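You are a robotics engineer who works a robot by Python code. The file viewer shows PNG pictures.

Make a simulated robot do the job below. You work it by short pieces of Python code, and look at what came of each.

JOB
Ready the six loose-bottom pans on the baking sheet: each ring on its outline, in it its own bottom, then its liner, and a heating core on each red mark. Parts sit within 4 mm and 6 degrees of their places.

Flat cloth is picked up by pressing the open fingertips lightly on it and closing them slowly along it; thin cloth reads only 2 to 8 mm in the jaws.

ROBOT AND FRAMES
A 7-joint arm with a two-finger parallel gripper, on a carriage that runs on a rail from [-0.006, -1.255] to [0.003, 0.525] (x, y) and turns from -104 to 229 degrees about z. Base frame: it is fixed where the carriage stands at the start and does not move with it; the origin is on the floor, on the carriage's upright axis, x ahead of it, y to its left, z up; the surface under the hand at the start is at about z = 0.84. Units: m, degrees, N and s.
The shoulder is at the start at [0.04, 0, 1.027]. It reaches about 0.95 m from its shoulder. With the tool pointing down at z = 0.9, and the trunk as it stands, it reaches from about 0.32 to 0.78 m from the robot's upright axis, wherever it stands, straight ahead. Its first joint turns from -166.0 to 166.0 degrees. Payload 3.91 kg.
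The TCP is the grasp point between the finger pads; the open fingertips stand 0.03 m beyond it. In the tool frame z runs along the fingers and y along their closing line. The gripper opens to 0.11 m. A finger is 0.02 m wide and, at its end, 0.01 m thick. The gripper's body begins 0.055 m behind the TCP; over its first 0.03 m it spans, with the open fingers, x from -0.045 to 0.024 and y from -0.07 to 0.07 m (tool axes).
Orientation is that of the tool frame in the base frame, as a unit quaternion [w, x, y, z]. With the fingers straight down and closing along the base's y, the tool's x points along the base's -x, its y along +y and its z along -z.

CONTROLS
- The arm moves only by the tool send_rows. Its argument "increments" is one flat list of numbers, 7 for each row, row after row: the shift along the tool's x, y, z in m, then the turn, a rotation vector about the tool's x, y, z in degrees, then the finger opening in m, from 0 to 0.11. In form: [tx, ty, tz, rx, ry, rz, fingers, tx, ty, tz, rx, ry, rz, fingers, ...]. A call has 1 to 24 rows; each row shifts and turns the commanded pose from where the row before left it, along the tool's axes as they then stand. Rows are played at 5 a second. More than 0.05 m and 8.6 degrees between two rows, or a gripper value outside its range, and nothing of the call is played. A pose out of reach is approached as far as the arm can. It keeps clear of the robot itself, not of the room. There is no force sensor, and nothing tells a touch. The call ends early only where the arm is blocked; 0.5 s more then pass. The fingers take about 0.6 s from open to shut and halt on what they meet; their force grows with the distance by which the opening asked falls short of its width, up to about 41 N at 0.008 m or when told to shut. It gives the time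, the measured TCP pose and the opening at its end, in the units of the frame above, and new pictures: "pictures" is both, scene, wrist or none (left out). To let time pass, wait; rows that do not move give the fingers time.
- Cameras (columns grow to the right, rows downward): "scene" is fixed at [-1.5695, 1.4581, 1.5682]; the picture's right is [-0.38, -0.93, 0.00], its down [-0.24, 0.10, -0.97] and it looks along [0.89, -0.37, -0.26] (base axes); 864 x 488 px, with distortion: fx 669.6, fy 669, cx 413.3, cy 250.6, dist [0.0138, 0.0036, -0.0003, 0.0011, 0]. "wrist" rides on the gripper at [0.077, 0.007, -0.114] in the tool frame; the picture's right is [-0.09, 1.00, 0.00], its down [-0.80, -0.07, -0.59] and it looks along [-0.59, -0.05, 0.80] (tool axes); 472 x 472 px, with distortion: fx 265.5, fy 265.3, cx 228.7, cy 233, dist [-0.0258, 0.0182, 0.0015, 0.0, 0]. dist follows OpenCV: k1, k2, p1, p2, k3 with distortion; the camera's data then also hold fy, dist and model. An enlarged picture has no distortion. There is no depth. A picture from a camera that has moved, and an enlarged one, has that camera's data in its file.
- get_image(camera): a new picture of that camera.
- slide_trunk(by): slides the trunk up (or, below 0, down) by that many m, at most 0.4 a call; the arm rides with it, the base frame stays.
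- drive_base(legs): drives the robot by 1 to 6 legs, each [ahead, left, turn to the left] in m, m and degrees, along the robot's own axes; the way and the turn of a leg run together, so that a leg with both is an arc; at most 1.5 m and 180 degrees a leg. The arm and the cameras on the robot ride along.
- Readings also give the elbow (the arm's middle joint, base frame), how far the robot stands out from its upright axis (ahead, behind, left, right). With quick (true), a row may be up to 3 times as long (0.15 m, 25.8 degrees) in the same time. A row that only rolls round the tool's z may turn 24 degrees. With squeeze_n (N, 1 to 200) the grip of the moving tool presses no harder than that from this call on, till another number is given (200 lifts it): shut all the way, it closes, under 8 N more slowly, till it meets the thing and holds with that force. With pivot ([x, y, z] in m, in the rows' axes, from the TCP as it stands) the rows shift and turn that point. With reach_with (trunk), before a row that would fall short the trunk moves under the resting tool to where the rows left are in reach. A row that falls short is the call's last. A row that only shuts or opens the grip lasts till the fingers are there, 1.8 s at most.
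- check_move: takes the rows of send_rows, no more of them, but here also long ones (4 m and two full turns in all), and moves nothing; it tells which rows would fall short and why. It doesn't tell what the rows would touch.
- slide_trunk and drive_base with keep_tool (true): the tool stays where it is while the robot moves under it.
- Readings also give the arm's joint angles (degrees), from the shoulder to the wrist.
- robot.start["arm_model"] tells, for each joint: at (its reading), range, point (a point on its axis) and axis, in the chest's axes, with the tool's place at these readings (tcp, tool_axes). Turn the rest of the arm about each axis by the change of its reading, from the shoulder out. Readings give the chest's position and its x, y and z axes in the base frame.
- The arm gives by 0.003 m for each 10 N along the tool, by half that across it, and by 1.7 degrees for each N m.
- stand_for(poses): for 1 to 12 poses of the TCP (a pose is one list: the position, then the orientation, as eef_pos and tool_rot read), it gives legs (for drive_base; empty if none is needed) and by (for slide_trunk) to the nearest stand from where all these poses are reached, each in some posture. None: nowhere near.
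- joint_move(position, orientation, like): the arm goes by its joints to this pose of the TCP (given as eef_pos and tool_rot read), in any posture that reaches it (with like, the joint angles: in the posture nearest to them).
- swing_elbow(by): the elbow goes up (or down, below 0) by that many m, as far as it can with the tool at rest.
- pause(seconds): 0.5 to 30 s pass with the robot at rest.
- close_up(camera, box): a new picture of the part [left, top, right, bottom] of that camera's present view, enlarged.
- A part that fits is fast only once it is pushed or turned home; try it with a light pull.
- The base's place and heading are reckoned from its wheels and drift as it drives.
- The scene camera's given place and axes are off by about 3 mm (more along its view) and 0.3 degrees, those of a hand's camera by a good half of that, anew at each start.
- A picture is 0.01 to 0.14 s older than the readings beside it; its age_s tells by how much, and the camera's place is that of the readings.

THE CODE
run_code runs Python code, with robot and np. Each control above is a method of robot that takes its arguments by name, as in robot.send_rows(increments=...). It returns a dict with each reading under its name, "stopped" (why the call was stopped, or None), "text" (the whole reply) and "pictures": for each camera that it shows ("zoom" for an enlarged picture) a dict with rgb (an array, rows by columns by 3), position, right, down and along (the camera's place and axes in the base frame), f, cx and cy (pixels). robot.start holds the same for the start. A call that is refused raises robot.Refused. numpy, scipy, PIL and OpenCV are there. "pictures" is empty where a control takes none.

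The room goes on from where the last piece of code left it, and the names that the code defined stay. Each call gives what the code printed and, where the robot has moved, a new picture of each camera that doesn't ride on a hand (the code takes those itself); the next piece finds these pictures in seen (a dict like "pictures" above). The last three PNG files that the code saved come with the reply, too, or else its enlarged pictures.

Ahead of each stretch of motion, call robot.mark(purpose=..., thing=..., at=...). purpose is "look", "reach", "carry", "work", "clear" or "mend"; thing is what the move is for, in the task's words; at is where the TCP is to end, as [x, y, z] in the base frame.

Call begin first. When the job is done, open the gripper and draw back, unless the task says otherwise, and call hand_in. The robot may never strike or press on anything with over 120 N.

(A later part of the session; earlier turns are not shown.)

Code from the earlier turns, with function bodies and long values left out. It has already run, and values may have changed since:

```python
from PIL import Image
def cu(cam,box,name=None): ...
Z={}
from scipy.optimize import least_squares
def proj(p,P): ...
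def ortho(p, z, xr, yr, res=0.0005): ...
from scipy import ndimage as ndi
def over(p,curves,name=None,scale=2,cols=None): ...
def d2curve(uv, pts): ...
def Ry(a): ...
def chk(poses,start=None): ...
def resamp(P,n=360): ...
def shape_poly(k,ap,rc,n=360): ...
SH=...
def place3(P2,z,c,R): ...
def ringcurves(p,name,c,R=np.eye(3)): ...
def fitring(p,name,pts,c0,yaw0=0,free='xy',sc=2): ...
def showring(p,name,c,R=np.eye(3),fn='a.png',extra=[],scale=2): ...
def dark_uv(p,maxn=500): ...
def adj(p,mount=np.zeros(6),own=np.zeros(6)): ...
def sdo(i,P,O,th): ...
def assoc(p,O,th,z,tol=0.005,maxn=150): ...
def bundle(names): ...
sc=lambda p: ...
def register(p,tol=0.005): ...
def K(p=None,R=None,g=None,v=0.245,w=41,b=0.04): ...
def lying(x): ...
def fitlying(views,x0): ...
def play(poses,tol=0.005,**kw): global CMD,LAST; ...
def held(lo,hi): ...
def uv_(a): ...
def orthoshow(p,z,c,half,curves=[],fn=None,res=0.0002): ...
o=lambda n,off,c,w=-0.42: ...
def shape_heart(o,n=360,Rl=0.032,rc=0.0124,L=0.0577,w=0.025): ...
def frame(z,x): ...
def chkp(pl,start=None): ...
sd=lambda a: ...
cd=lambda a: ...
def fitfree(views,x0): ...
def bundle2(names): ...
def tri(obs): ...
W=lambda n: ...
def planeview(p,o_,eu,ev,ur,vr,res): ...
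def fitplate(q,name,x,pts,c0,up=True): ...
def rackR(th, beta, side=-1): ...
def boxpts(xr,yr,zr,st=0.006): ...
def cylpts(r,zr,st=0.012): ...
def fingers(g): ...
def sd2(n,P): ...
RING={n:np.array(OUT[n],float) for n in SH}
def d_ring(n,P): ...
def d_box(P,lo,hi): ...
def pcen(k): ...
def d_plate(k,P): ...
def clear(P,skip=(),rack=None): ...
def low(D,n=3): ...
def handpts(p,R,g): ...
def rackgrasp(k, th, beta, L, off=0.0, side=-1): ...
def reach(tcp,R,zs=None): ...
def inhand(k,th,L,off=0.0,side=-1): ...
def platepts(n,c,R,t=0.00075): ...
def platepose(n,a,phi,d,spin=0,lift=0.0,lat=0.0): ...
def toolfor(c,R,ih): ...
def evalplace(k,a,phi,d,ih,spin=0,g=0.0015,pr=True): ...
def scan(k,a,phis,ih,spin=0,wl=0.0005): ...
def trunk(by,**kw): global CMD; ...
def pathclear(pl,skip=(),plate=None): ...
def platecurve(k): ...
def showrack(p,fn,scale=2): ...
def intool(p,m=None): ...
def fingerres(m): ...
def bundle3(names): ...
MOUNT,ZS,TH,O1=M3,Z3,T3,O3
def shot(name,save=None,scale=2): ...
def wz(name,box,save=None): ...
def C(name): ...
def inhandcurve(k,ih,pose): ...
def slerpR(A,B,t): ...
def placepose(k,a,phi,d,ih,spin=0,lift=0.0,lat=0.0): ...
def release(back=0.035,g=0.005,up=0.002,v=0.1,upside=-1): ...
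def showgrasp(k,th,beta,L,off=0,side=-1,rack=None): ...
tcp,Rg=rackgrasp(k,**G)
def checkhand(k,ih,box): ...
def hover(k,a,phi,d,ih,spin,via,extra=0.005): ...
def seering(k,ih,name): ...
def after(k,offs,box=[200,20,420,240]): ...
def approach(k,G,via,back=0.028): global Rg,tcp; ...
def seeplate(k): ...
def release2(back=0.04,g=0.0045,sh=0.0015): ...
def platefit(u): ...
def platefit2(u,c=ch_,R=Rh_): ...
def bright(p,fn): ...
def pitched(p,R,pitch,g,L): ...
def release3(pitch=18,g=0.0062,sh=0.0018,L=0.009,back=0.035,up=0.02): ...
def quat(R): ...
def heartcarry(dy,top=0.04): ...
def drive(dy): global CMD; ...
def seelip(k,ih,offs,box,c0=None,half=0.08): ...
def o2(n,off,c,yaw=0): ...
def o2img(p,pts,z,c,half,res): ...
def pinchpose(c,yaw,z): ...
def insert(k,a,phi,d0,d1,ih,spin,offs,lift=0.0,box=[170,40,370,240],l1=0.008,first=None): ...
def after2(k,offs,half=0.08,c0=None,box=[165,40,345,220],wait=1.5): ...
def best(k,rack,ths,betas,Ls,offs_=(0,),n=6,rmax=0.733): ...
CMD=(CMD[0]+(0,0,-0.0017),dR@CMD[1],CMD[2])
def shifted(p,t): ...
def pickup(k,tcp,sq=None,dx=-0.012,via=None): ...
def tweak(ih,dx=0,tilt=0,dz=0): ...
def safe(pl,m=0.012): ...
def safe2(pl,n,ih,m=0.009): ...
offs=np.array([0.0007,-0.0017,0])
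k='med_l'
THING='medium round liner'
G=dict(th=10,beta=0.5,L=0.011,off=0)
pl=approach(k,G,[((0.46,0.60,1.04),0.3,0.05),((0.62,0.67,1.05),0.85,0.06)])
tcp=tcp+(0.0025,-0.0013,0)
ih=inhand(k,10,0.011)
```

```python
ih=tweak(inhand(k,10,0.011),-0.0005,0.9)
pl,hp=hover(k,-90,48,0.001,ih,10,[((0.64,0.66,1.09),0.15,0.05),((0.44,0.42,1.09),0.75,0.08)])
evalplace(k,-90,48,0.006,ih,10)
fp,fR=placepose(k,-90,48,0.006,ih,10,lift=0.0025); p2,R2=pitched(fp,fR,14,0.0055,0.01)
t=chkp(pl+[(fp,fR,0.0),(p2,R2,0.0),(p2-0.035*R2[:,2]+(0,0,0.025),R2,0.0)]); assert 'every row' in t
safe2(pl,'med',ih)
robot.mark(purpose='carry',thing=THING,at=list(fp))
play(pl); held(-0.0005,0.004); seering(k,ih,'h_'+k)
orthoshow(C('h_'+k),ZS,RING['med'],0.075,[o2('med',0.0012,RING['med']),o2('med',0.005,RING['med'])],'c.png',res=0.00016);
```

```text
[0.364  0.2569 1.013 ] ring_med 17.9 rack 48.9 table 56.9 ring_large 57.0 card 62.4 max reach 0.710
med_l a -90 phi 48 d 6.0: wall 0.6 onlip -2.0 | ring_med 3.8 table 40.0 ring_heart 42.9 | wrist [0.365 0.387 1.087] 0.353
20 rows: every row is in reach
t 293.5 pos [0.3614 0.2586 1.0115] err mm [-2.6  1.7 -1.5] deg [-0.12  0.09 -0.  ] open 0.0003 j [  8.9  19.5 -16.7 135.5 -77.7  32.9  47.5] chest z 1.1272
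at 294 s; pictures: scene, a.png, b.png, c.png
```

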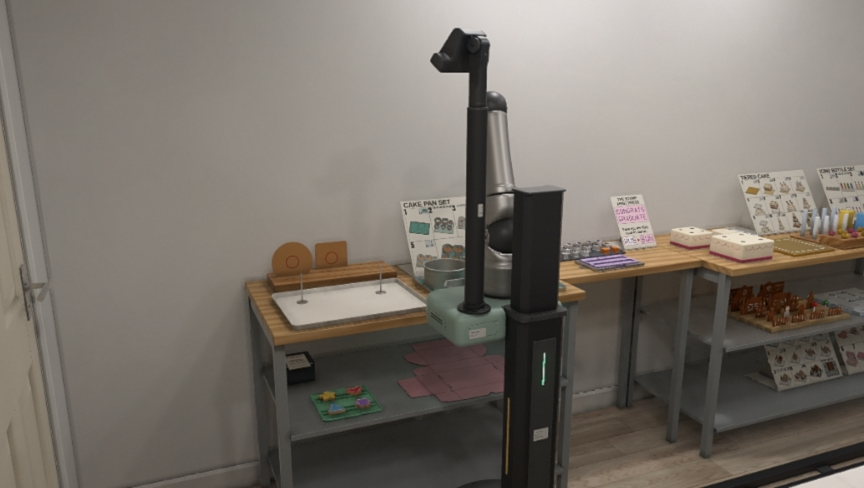

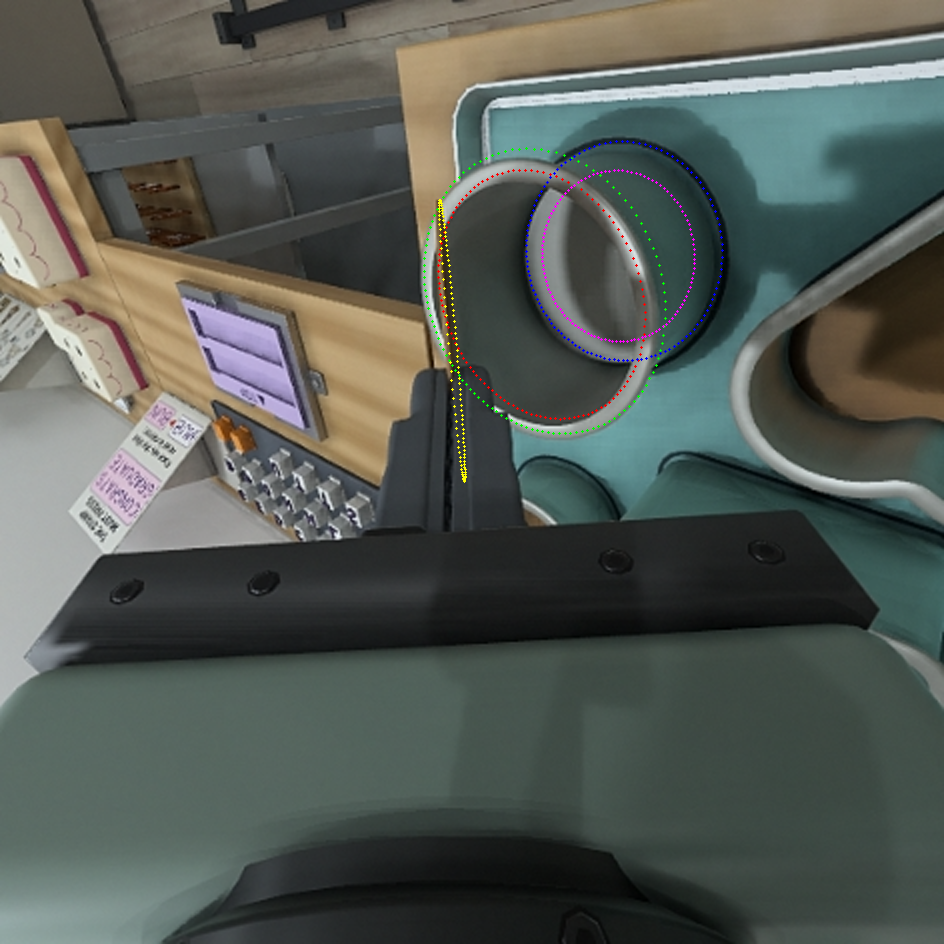

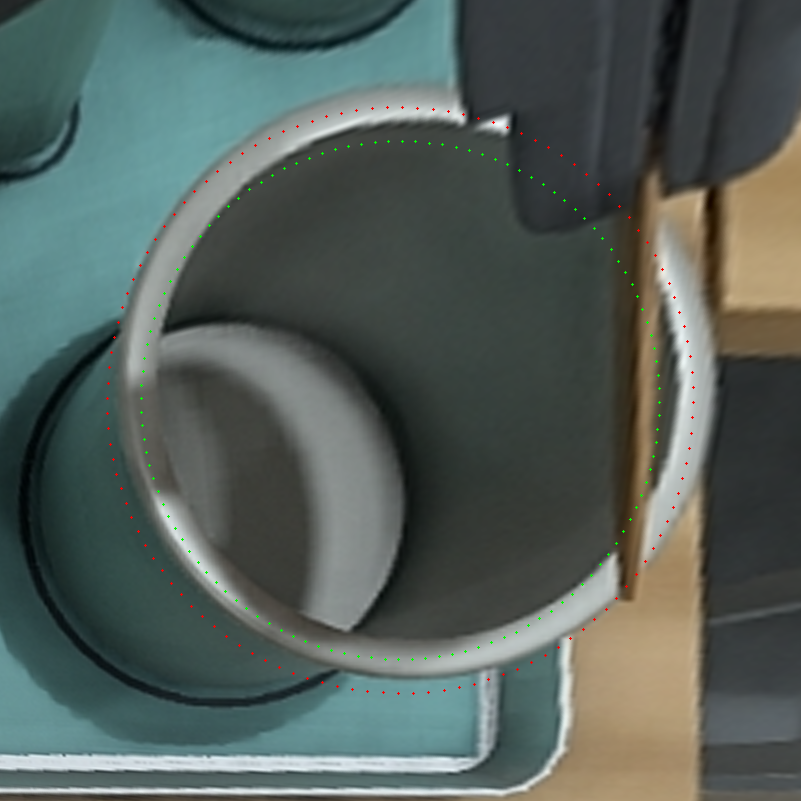

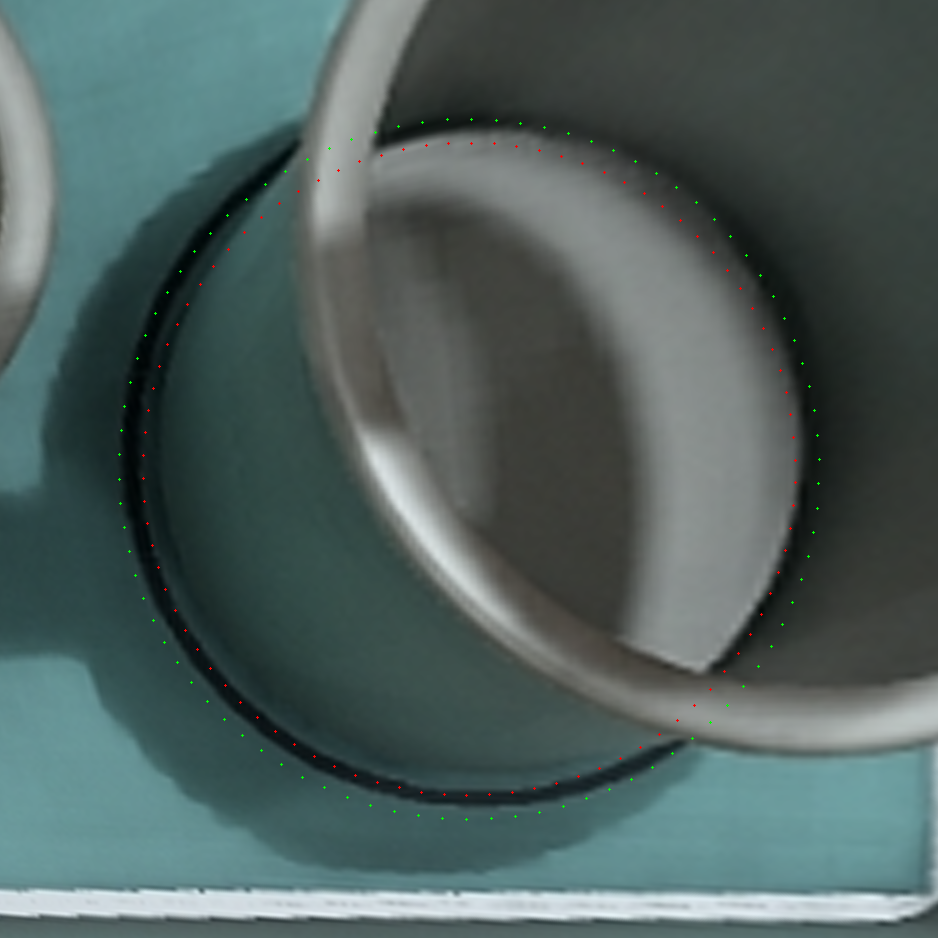

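```python
offs=np.array([0.0037,-0.0024,0])
insert(k,-90,48,0.001,0.0055,ih,10,offs,lift=0.0025,first=0.005)
Image.open('a.png').save('d.png')
release3(pitch=12,g=0.0052,sh=0.0015,L=0.010,back=0.035,up=0.025)
after2(k,offs,half=0.075,box=[160,50,340,230])
```

```text
8 rows: every row is in reach
t 295.4 pos [0.3666 0.2532 0.9354] err mm [-1.   3.2  0.9] deg [-0.12  0.09 -0.  ] open 0.0003 j [ 10.2  33.  -15.9 134.4 -95.5  29.5  70.6] chest z 1.1266 
t 295.9 pos [0.3655 0.2521 0.9346] err mm [-2.1  3.2 -0.9] deg [-0.12  0.09 -0.  ] open 0.0044 j [ 10.3  32.8 -16.  134.4 -95.4  29.5  70.4] chest z 1.1266 
t 297.6 pos [0.3663 0.264  0.9926] err mm [-1.4  1.8 -0.5] deg [ 0.14 -0.   -0.07] open 0.0044 j [ 21.9  19.6  -6.8 132.5 -60.5  27.1  28. ] chest z 1.1266
at 298 s; pictures: scene, a.png, b.png, c.png
```

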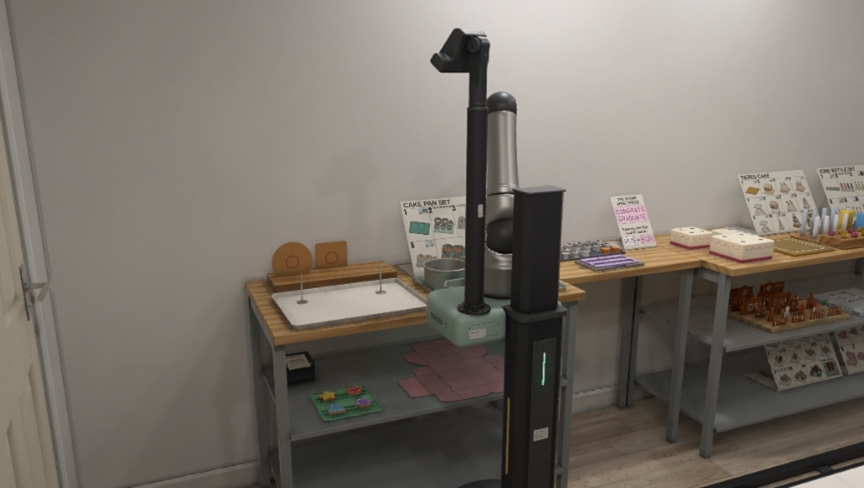

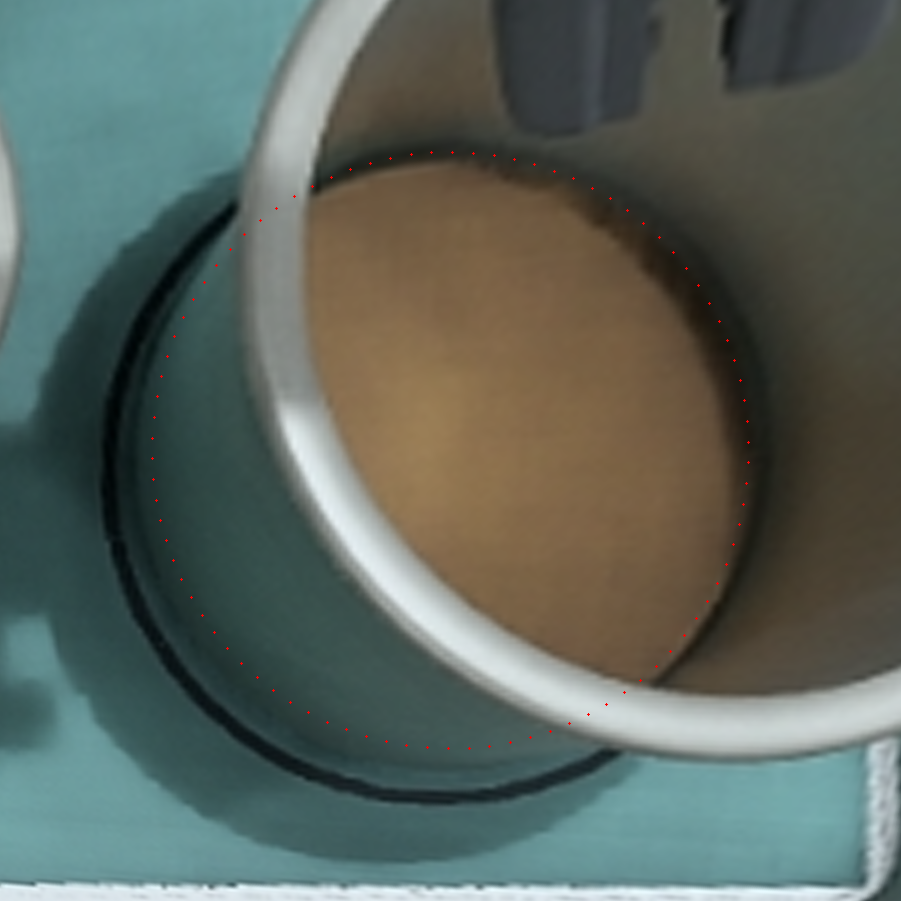

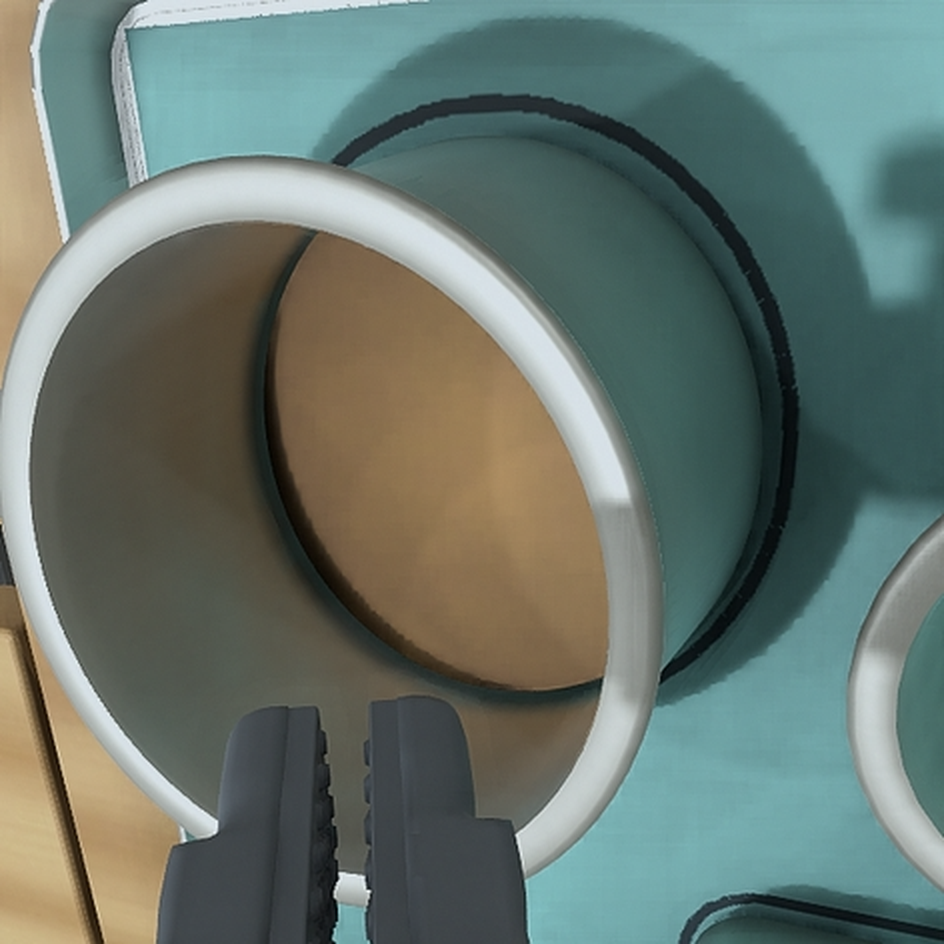

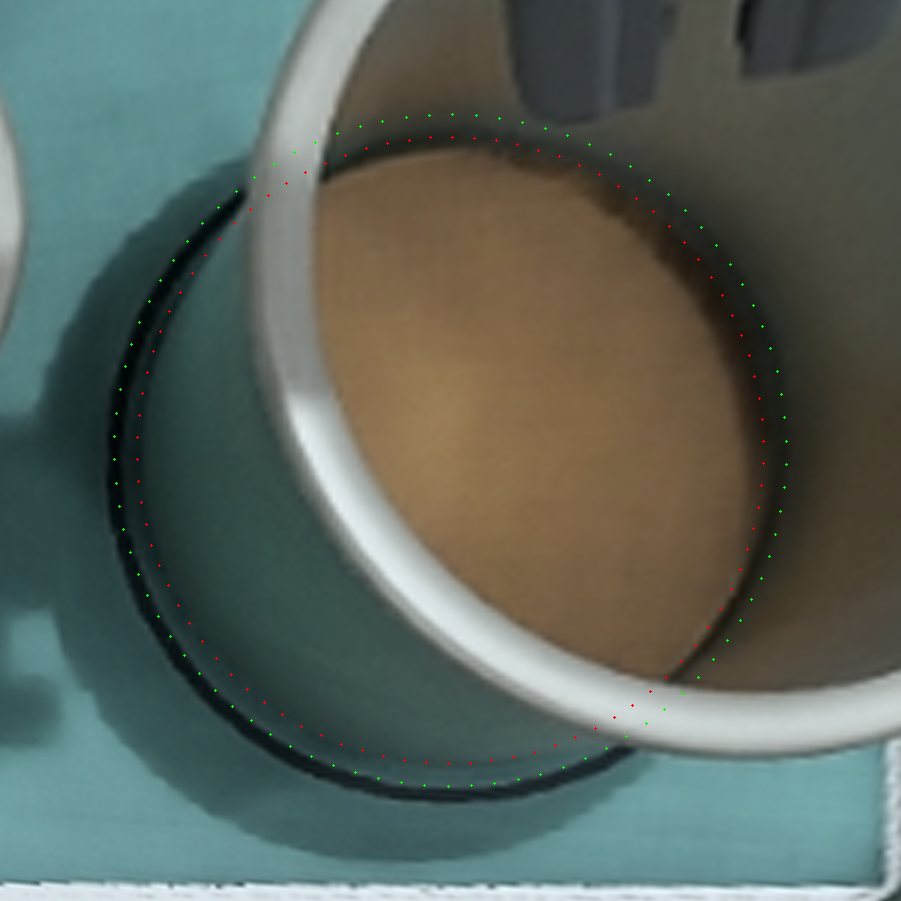

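```python
CMD=(CMD[0]+(-0.0015,0.0015,0),CMD[1],CMD[2])
k='square_l'; THING='square liner'; G=dict(th=24,beta=11.5,L=0.013,off=-0.010)
ih=inhand(k,24,0.013,-0.010)
for phi in (41,42,43,44): evalplace(k,-90,phi,0.012,ih,0)
print(pathclear([placepose(k,-90,43,0.012,ih,0,lift=0.002)+(0.0056,)]))
pl=approach(k,G,[((0.39,0.33,1.06),0.1,0.05),((0.55,0.62,1.09),0.6,0.1),((0.68,0.76,1.075),0.95,0.05)])
safe(pl)
robot.mark(purpose='reach',thing=THING,at=list(tcp))
play(pl); seeplate(k)
```

```text
square_l a -90 phi 41 d 12.0: wall 1.4 onlip 5.2 | ring_square 8.5 ring_large 10.3 card 27.9 | wrist [0.655 0.509 1.059] 0.618
square_l a -90 phi 42 d 12.0: wall 1.5 onlip 4.5 | ring_square 10.5 ring_large 13.5 card 29.8 | wrist [0.655 0.506 1.063] 0.617
square_l a -90 phi 43 d 12.0: wall 1.5 onlip 3.7 | ring_square 12.2 ring_large 16.7 card 31.7 | wrist [0.655 0.503 1.067] 0.617
square_l a -90 phi 44 d 12.0: wall 1.5 onlip 3.0 | ring_square 13.6 ring_large 19.9 card 33.6 | wrist [0.655 0.5   1.071] 0.617
ring_square 12.0 ring_large 18.7 card 32.7 table 48.2 ring_small 107.8
square_l 11.2 wall 21.6 ring_med 51.8 ring_heart 80.6 ring_square 91.1 | grasp wall 16.0 rack 81.8 table 89.8 max reach 0.735
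20 rows: every row is in reach
Traceback (most recent call last):
  File "code142", line 7, in <module>
    safe(pl)
    ~~~~^^^^
  File "code134", line 10, in safe
    assert min(D.values())>m, low(D)
           ^^^^^^^^^^^^^^^^^
AssertionError: square_l 11.2 wall 21.6 ring_med 51.8
at 298 s; pictures: scene
```

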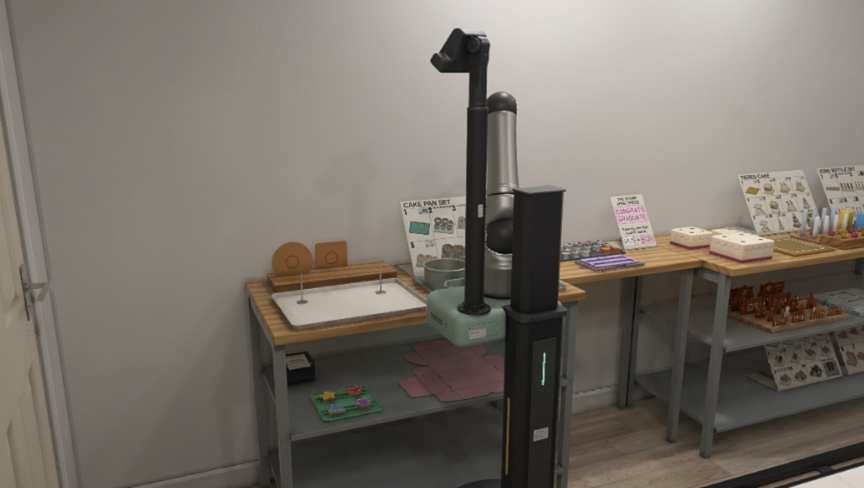

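```python
robot.mark(purpose='reach',thing=THING,at=list(tcp))
play(pl); seeplate(k)
```

```text
t 301.5 pos [0.7852 0.7796 1.0109] err mm [ 0.7  2.2 -0.2] deg [-0.09  0.14  0.39] open 0.0157 j [-10.   66.5   8.2  37.6  14.7  59.9  99.5] chest z 1.1268
at 302 s; pictures: scene, a.png, b.png
```

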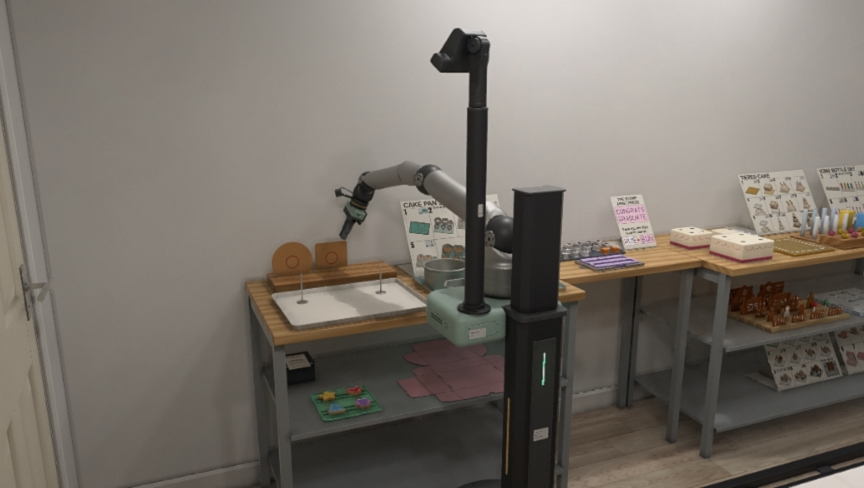

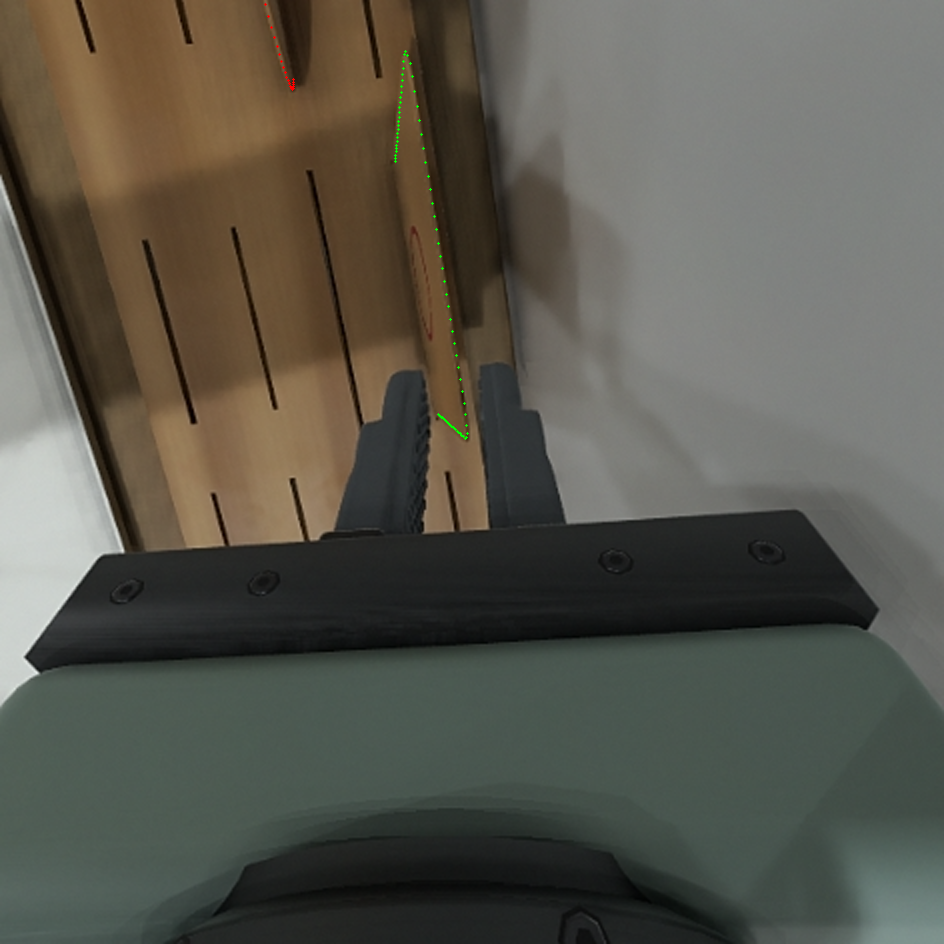

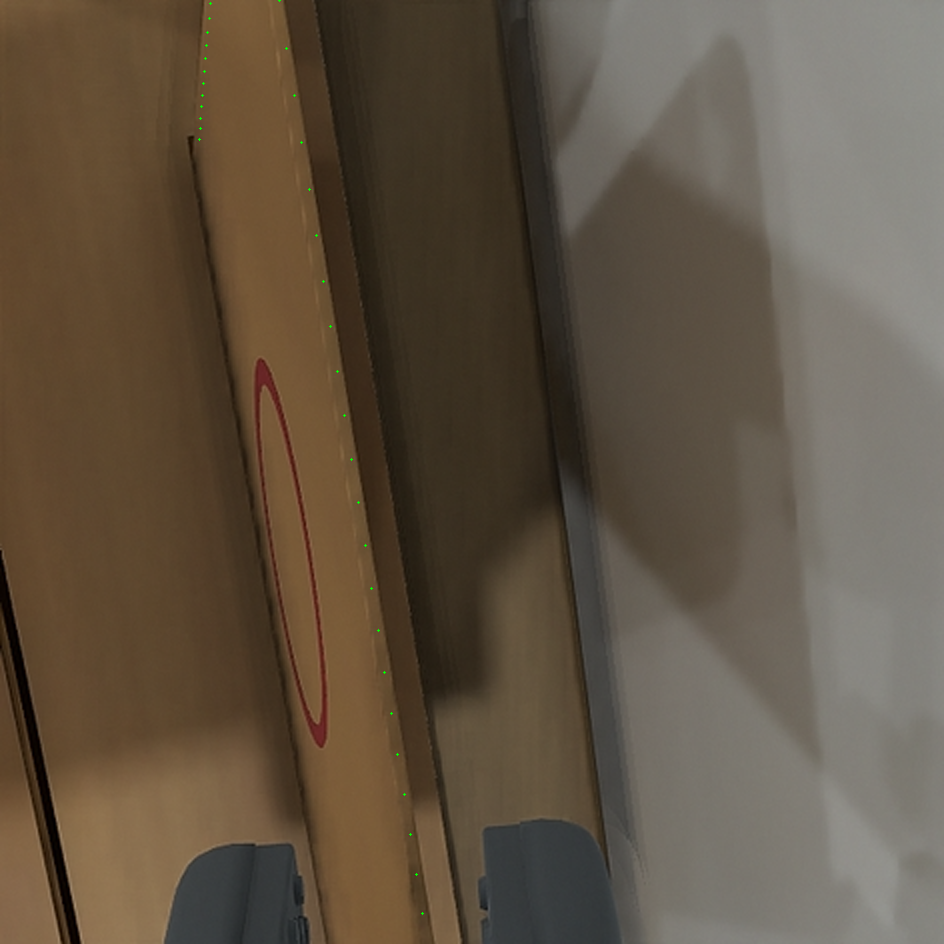

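```python
pickup(k,tcp,sq=15,dx=-0.012)
ih=inhand(k,24,0.013,-0.010); checkhand(k,ih,[290,195,390,285])
wz('l_z'+k,[150,10,340,200]); over(C('l_z'+k),[inhandcurve(k,ih,CMD)[::3]],'a.png',1.8);
```

```text
t 302.5 pos [0.7898 0.7901 0.9864] err mm [-0.3  1.6  0.3] deg [-0.08 -0.05  0.44] open 0.0157 j [-11.   70.1   8.   34.3  14.6  59.3  99.8] chest z 1.1268 
t 303.5 pos [0.7877 0.789  0.9867] err mm [-2.4  0.5  0.6] deg [-0.22  0.74  1.09] open 0.0021 j [-11.   70.5   8.   33.4  14.6  60.8  99.5] chest z 1.1268 
t 305.4 pos [0.7781 0.7873 1.0515] err mm [-0.  -1.2  0.4] deg [-0.05 -0.14  0.09] open 0.0 j [-11.   62.8   7.6  38.8  14.8  61.5 101.4] chest z 1.1268
at 305 s; pictures: scene, b.png, a.png
```

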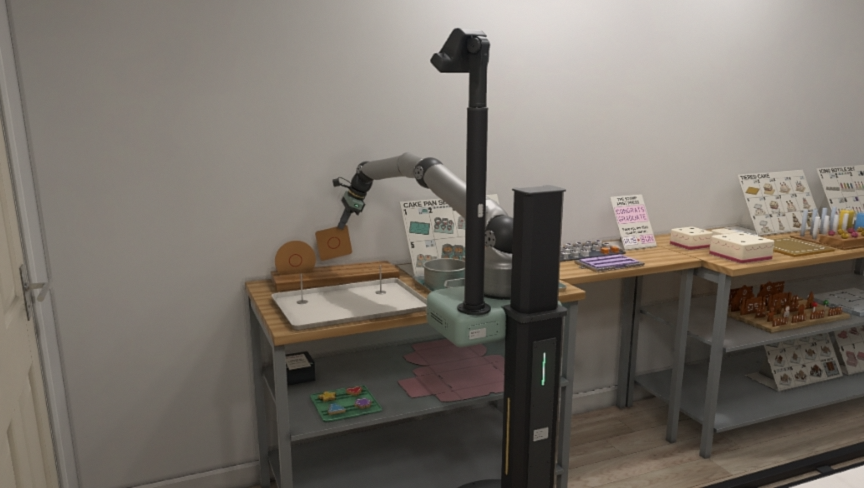

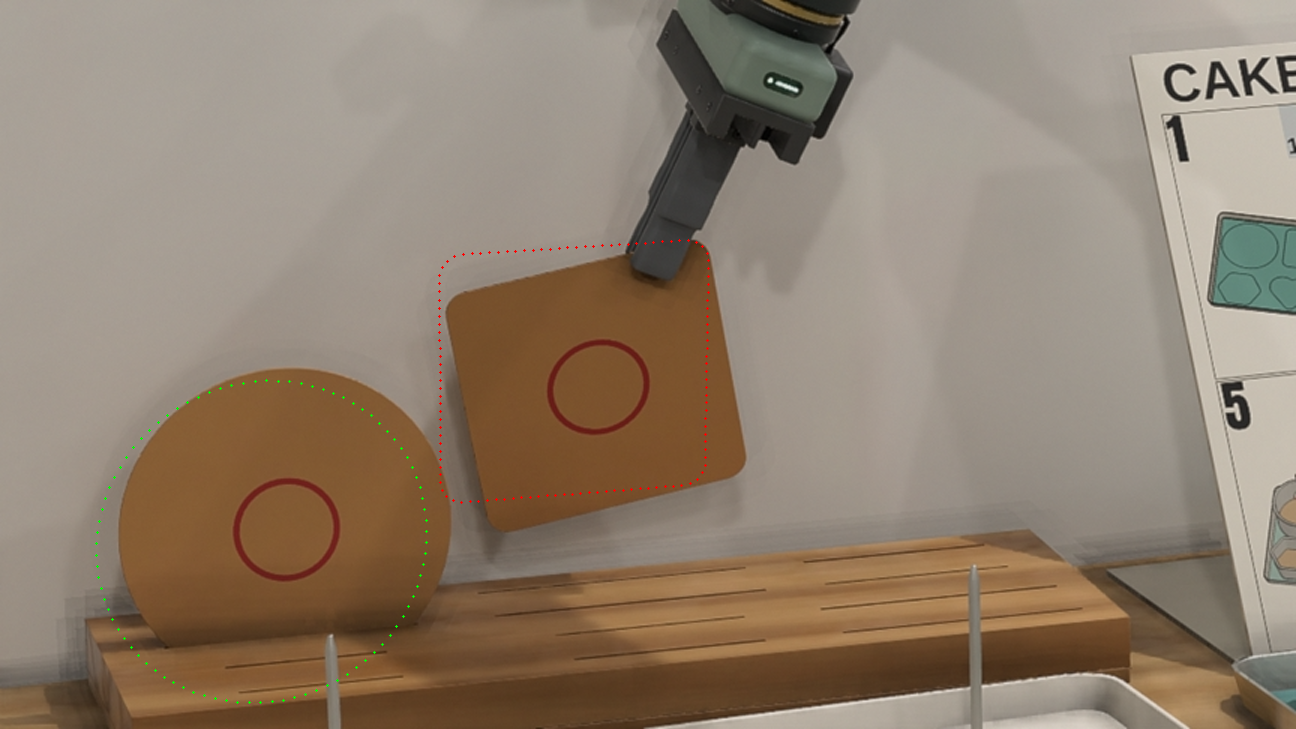

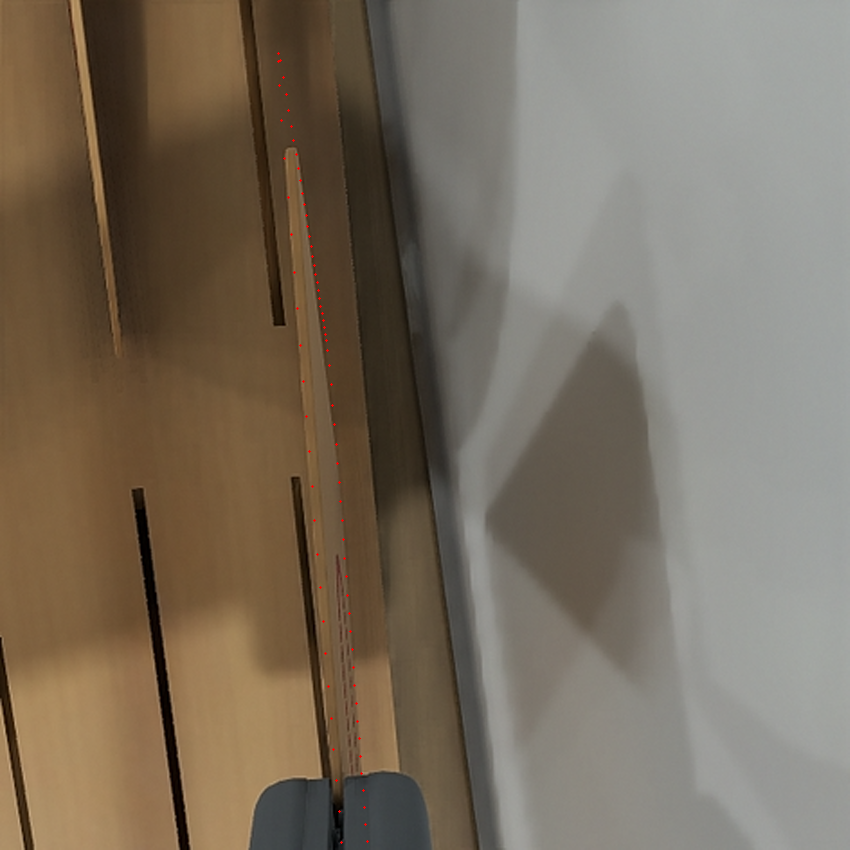

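```python
Z['sq1']=cu('scene',[305,215,365,270]); p=sc(Z['sq1']); rgb=np.asarray(p['rgb']).astype(float); print(rgb.shape)
def orange(rgb): return (rgb[...,0]-rgb[...,2])/(rgb.sum(-1)+1e-6)
om=orange(rgb)
def edgefit(p,om,curvefn,x0,sca,mask=None,thr=0.13,rng=14,iters=4):
    x=np.array(x0,float)
    for it in range(iters):
        uv=proj(p,curvefn(x)); tng=np.roll(uv,-1,0)-np.roll(uv,1,0); nr=np.c_[tng[:,1],-tng[:,0]]; nr/=np.linalg.norm(nr,axis=1)[:,None]; nr*=np.sign(((uv-uv.mean(0))*nr).sum(1).mean())
        ts=np.arange(-rng,rng,0.25); E=[]
        for a,b in zip(uv,nr):
            q=a+ts[:,None]*b; v=ndi.map_coordinates(om,q.T[::-1],order=1,mode='nearest')
            if v[:8].mean()>thr+0.04 and v[-8:].mean()<thr-0.04 and (mask is None or mask(a)):
                m=(v[:8].mean()+v[-8:].mean())/2; E.append(q[np.nonzero(v>m)[0].max()])
        E=np.array(E); s=least_squares(lambda u:d2curve(proj(p,curvefn(x+(u-10)*sca)),E),np.full(len(x),10.),loss='soft_l1',diff_step=1e-3); x=x+(s.x-10)*sca; rng=max(6,rng/2)
    print('n',len(E),'rms px %.2f'%np.sqrt(np.mean(s.fun**2)),x); return x
ih0=inhand(k,24,0.013,-0.010); pv=np.array([0,0,0.024])
def ihx(x): Rr=Ry(x[2]); return Rr@(ih0[0]-pv)+pv+(x[0],0,x[1]),Rr@ih0[1]
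crv=lambda x:place3(SH['square'](-0.0013),0,CMD[0]+CMD[1]@ihx(x)[0],CMD[1]@ihx(x)[1])
x=edgefit(p,om,crv,[0,0,-10],np.array([1e-3,1e-3,1]),rng=30,iters=6)
over(p,[crv(x)[::3]],'a.png',1.3); over(C('l_z'+k),[crv(x)[::3]],'b.png',1.8)
Z['rk']=cu('scene',[265,215,415,300]); over(sc(Z['rk']),[platecurve('large_l')[::4],np.array([[x_,y_,0.87] for x_ in (0.66,0.82) for y_ in np.linspace(0.62,1.073,40)])],'c.png',1.5);
```

```text
(486, 864, 3)
n 272 rms px 0.46 [ -0.0017   0.0026 -10.347 ]
at 305 s; pictures: a.png, b.png, c.png
```

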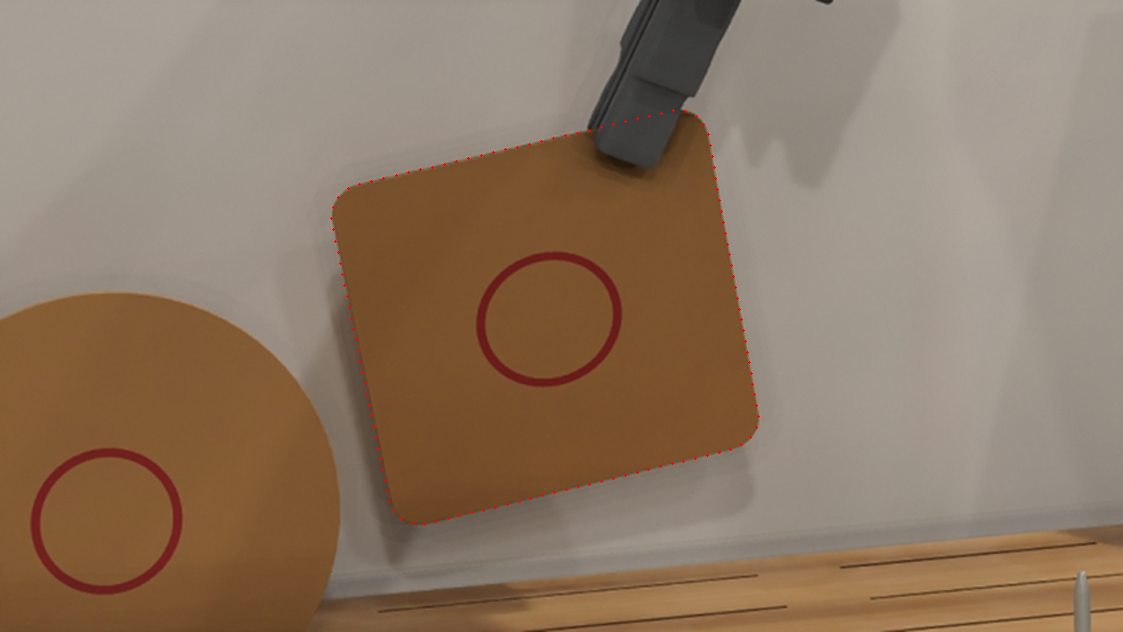

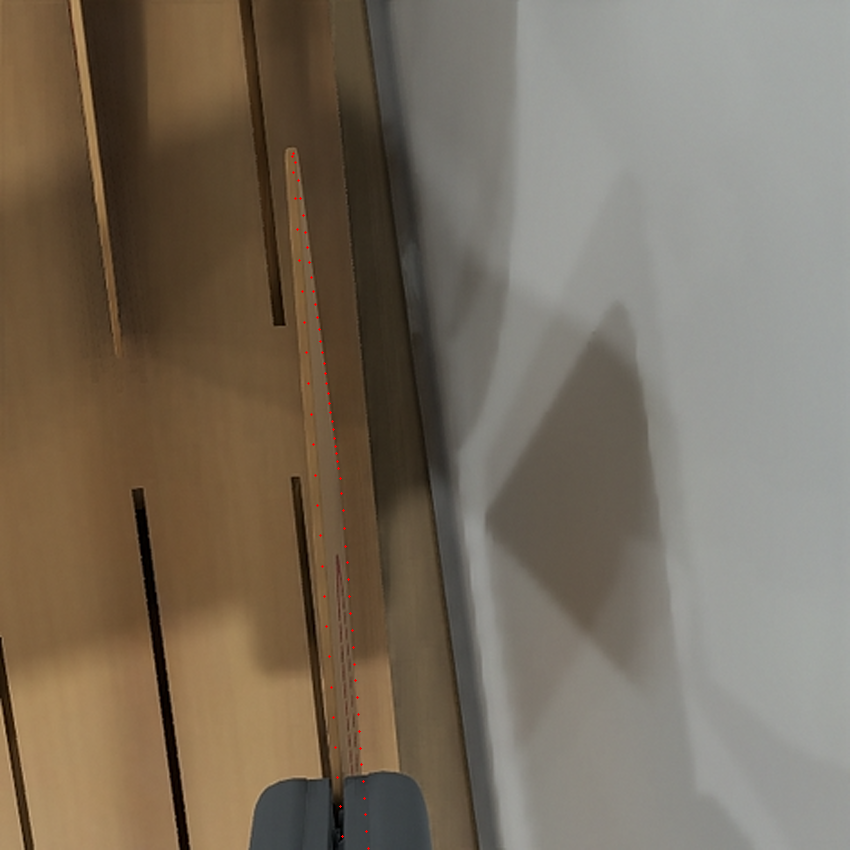

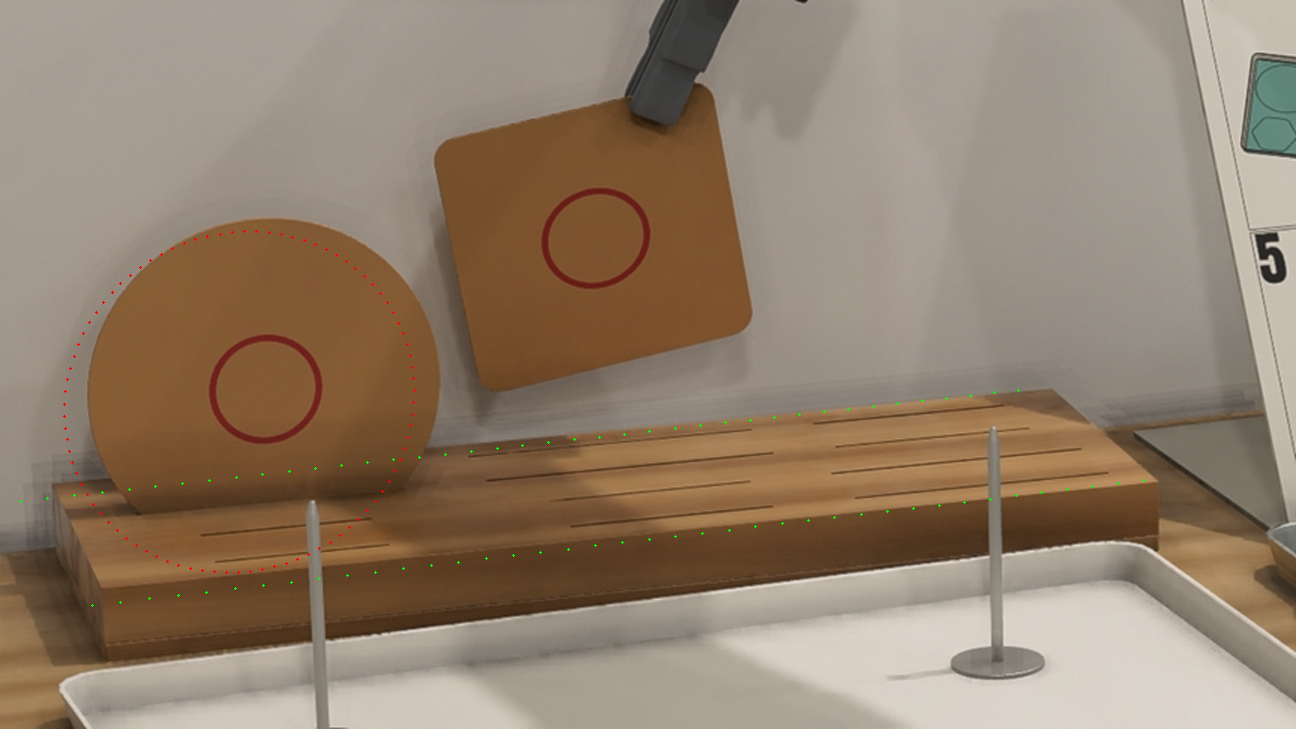

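```python
ih=ihx(x); shot('rk1')
im1=ortho(C('pre_'+k),0.87,(0.62,0.88),(0.70,1.10),0.0004); im2=ortho(C('rk1'),0.87,(0.62,0.88),(0.70,1.10),0.0004)
Image.fromarray(im1).save('a.png'); Image.fromarray(im2).save('b.png'); print(im1.shape)
cu('scene',[262,262,342,307],'c.png');
```

```text
(650, 1001, 3)
at 305 s; pictures: a.png, b.png, c.png
```

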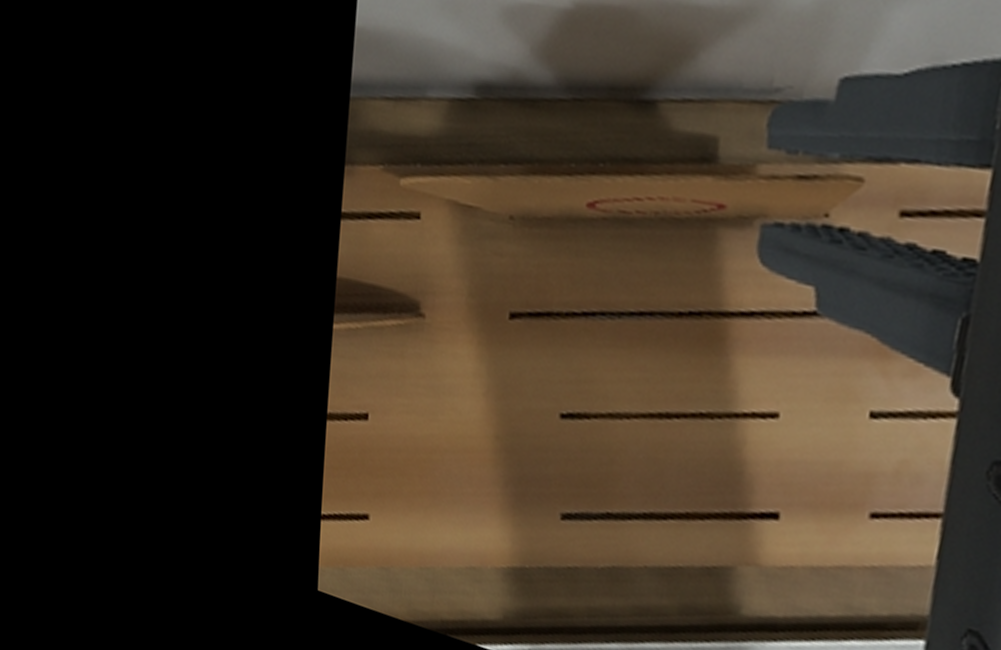

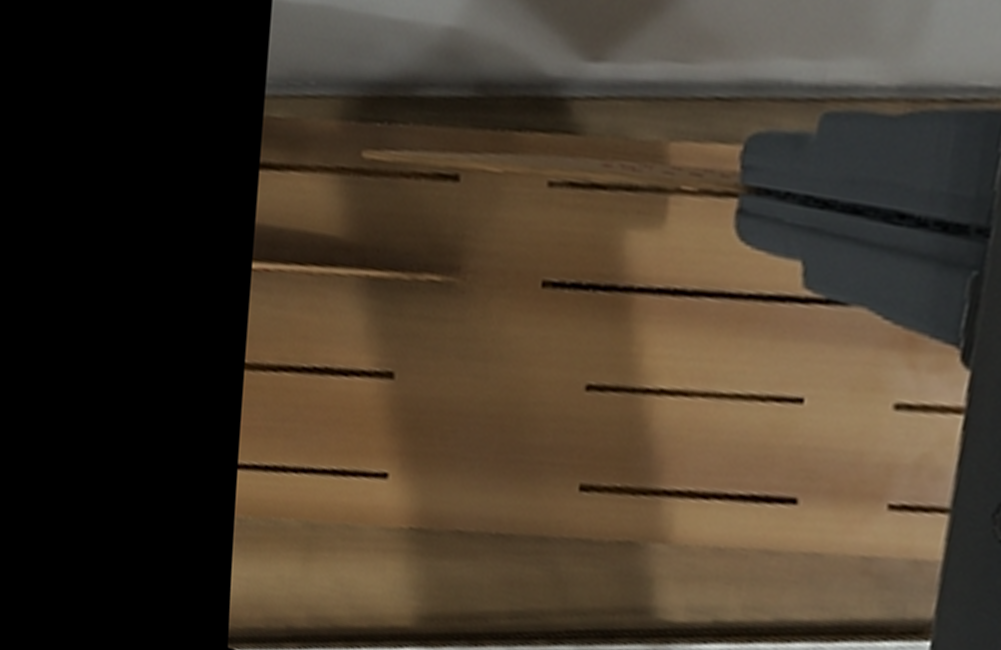

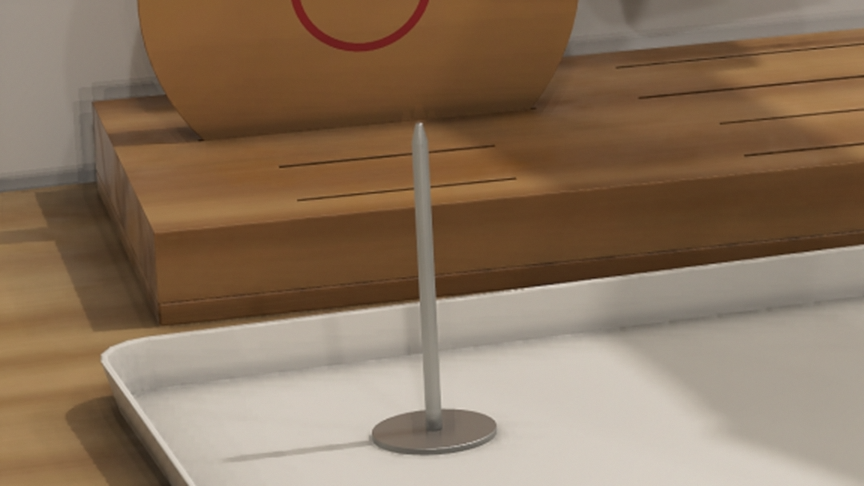

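```python
for phi in (39,40,41,42,43): evalplace(k,-90,phi,0.012,ih,0)
PHI=42
pl,hp=hover(k,-90,PHI,0.008,ih,0,[((0.72,0.76,1.13),0.1,0.04),((0.58,0.55,1.13),0.65,0.08)])
fp,fR=placepose(k,-90,PHI,0.012,ih,0,lift=0.0025); p2,R2=pitched(fp,fR,14,0.0055,0.01)
t=chkp(pl+[(fp,fR,0.0),(p2,R2,0.0),(p2-0.035*R2[:,2]+(0,0,0.025),R2,0.0)]); assert 'every row' in t
for q in pl[:8]:
    P=np.r_[handpts(*q),platepts('square',q[0]+q[1]@ih[0],q[1]@ih[1])]; print(q[0].round(3),low(clear(P)))
safe2(pl,'square',ih,0.012)
```

```text
square_l a -90 phi 39 d 12.0: wall 1.2 onlip 6.6 | card -2.6 ring_square 2.9 ring_large 7.4 | wrist [0.691 0.502 1.039] 0.656
square_l a -90 phi 40 d 12.0: wall 1.3 onlip 5.9 | card -2.9 ring_square 4.8 ring_large 10.2 | wrist [0.691 0.499 1.043] 0.656
square_l a -90 phi 41 d 12.0: wall 1.4 onlip 5.2 | card -2.9 ring_square 6.5 ring_large 13.2 | wrist [0.691 0.496 1.047] 0.655
square_l a -90 phi 42 d 12.0: wall 1.5 onlip 4.5 | card -3.0 ring_square 8.3 ring_large 16.2 | wrist [0.691 0.493 1.051] 0.655
square_l a -90 phi 43 d 12.0: wall 1.5 onlip 3.7 | card -2.8 ring_square 10.0 ring_large 19.3 | wrist [0.691 0.49  1.055] 0.654
[0.5747 0.3724 1.0192] ring_square 10.6 card 32.4 wall 34.3 rack 37.4 table 45.4 max reach 0.725
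20 rows: every row is in reach
[0.77  0.785 1.062] wall 34.3 rack 37.4 table 45.4
[0.753 0.776 1.085] wall 48.1 rack 58.5 large_l 59.2
[0.727 0.761 1.117] wall 68.8 large_l 83.3 rack 87.3
[0.703 0.734 1.13 ] wall 83.7 rack 97.0 table 105.0
[0.684 0.706 1.13 ] wall 87.1 card 91.4 rack 95.9
[0.665 0.678 1.13 ] card 68.2 wall 83.1 core1 97.6
[0.646 0.649 1.13 ] card 62.5 core1 80.8 wall 81.4
[0.627 0.621 1.13 ] card 77.6 wall 82.0 ring_large 83.2
at 305 s; pictures: scene
```

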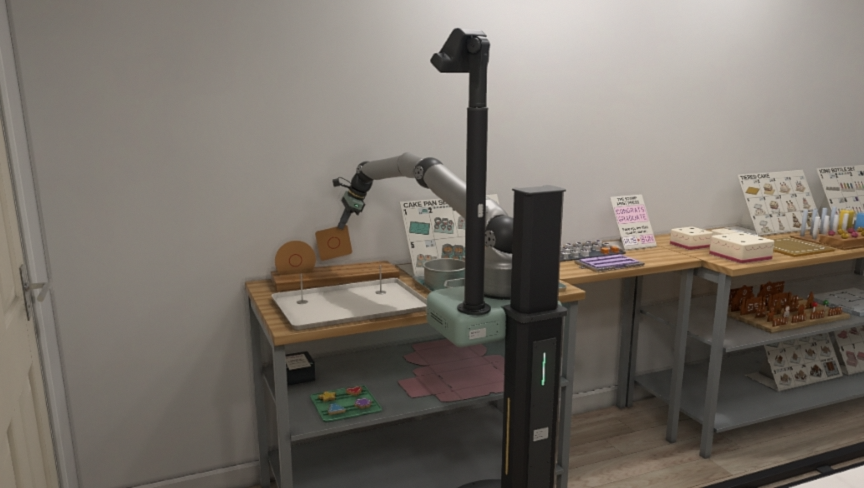

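```python
for a in (0,90):
    for phi in (41,43,45,47): evalplace(k,a,phi,0.012,ih,0)
def tryplace(a,phi,via):
    pl,hp=hover(k,a,phi,0.008,ih,0,via)
    fp,fR=placepose(k,a,phi,0.012,ih,0,lift=0.0025); p2,R2=pitched(fp,fR,12,0.0055,0.01)
    ex=[(fp,fR,0.0),(p2,R2,0.0),(p2-0.035*R2[:,2]+(0,0,0.025),R2,0.0)]; print(fR.round(2).tolist(),pathclear(ex))
    idx=sorted(set(np.linspace(0,len(pl)-1,21).round().astype(int))); print(len(pl),chk([pl[i] for i in idx]+ex)); return pl
plA=tryplace(0,43,[((0.72,0.76,1.13),0.05,0.04),((0.56,0.56,1.13),0.6,0.08)])
plB=tryplace(90,43,[((0.72,0.76,1.13),0.05,0.04),((0.55,0.52,1.13),0.55,0.08)])
```

```text
square_l a 0 phi 41 d 12.0: wall 1.4 onlip 5.2 | ring_square 6.5 ring_large 16.1 ring_heart 26.5 | wrist [0.351 0.489 1.047] 0.322
square_l a 0 phi 43 d 12.0: wall 1.5 onlip 3.7 | ring_square 10.0 ring_large 20.6 ring_heart 32.3 | wrist [0.357 0.489 1.055] 0.325
square_l a 0 phi 45 d 12.0: wall 1.5 onlip 2.2 | ring_square 12.9 ring_large 25.1 ring_heart 37.8 | wrist [0.363 0.488 1.063] 0.330
square_l a 0 phi 47 d 12.0: wall 1.5 onlip 0.7 | ring_square 16.1 ring_large 29.5 ring_heart 43.2 | wrist [0.369 0.488 1.071] 0.334
square_l a 90 phi 41 d 12.0: wall 1.4 onlip 5.2 | ring_med 0.7 ring_square 6.5 table 46.0 | wrist [0.359 0.149 1.047] 0.497
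square_l a 90 phi 43 d 12.0: wall 1.5 onlip 3.7 | ring_med 3.8 ring_square 10.0 table 49.1 | wrist [0.359 0.154 1.055] 0.492
square_l a 90 phi 45 d 12.0: wall 1.5 onlip 2.2 | ring_med 8.8 ring_square 12.9 table 52.1 | wrist [0.359 0.16  1.063] 0.486
square_l a 90 phi 47 d 12.0: wall 1.5 onlip 0.7 | ring_med 14.2 ring_square 16.1 table 55.0 | wrist [0.359 0.167 1.071] 0.481
[0.4759 0.372  1.021 ] ring_square 10.7 card 14.7 wall 36.4 ring_large 38.5 rack 39.6 max reach 0.718
[[-0.42, -0.68, 0.6], [-0.82, 0.0, -0.57], [0.38, -0.73, -0.56]] ring_square 12.4 ring_large 23.1 ring_heart 34.6 ring_hex 47.2 table 51.7
26 every row is in reach
[0.4753 0.2733 1.021 ] ring_square 10.7 ring_large 31.4 wall 36.0 rack 39.3 table 47.3 max reach 0.720
[[0.82, -0.0, 0.57], [-0.42, -0.68, 0.6], [0.38, -0.73, -0.56]] ring_med 5.9 ring_square 12.4 table 51.7 ring_small 56.2 ring_heart 69.1
17 every row is in reach
at 305 s; pictures: scene
```

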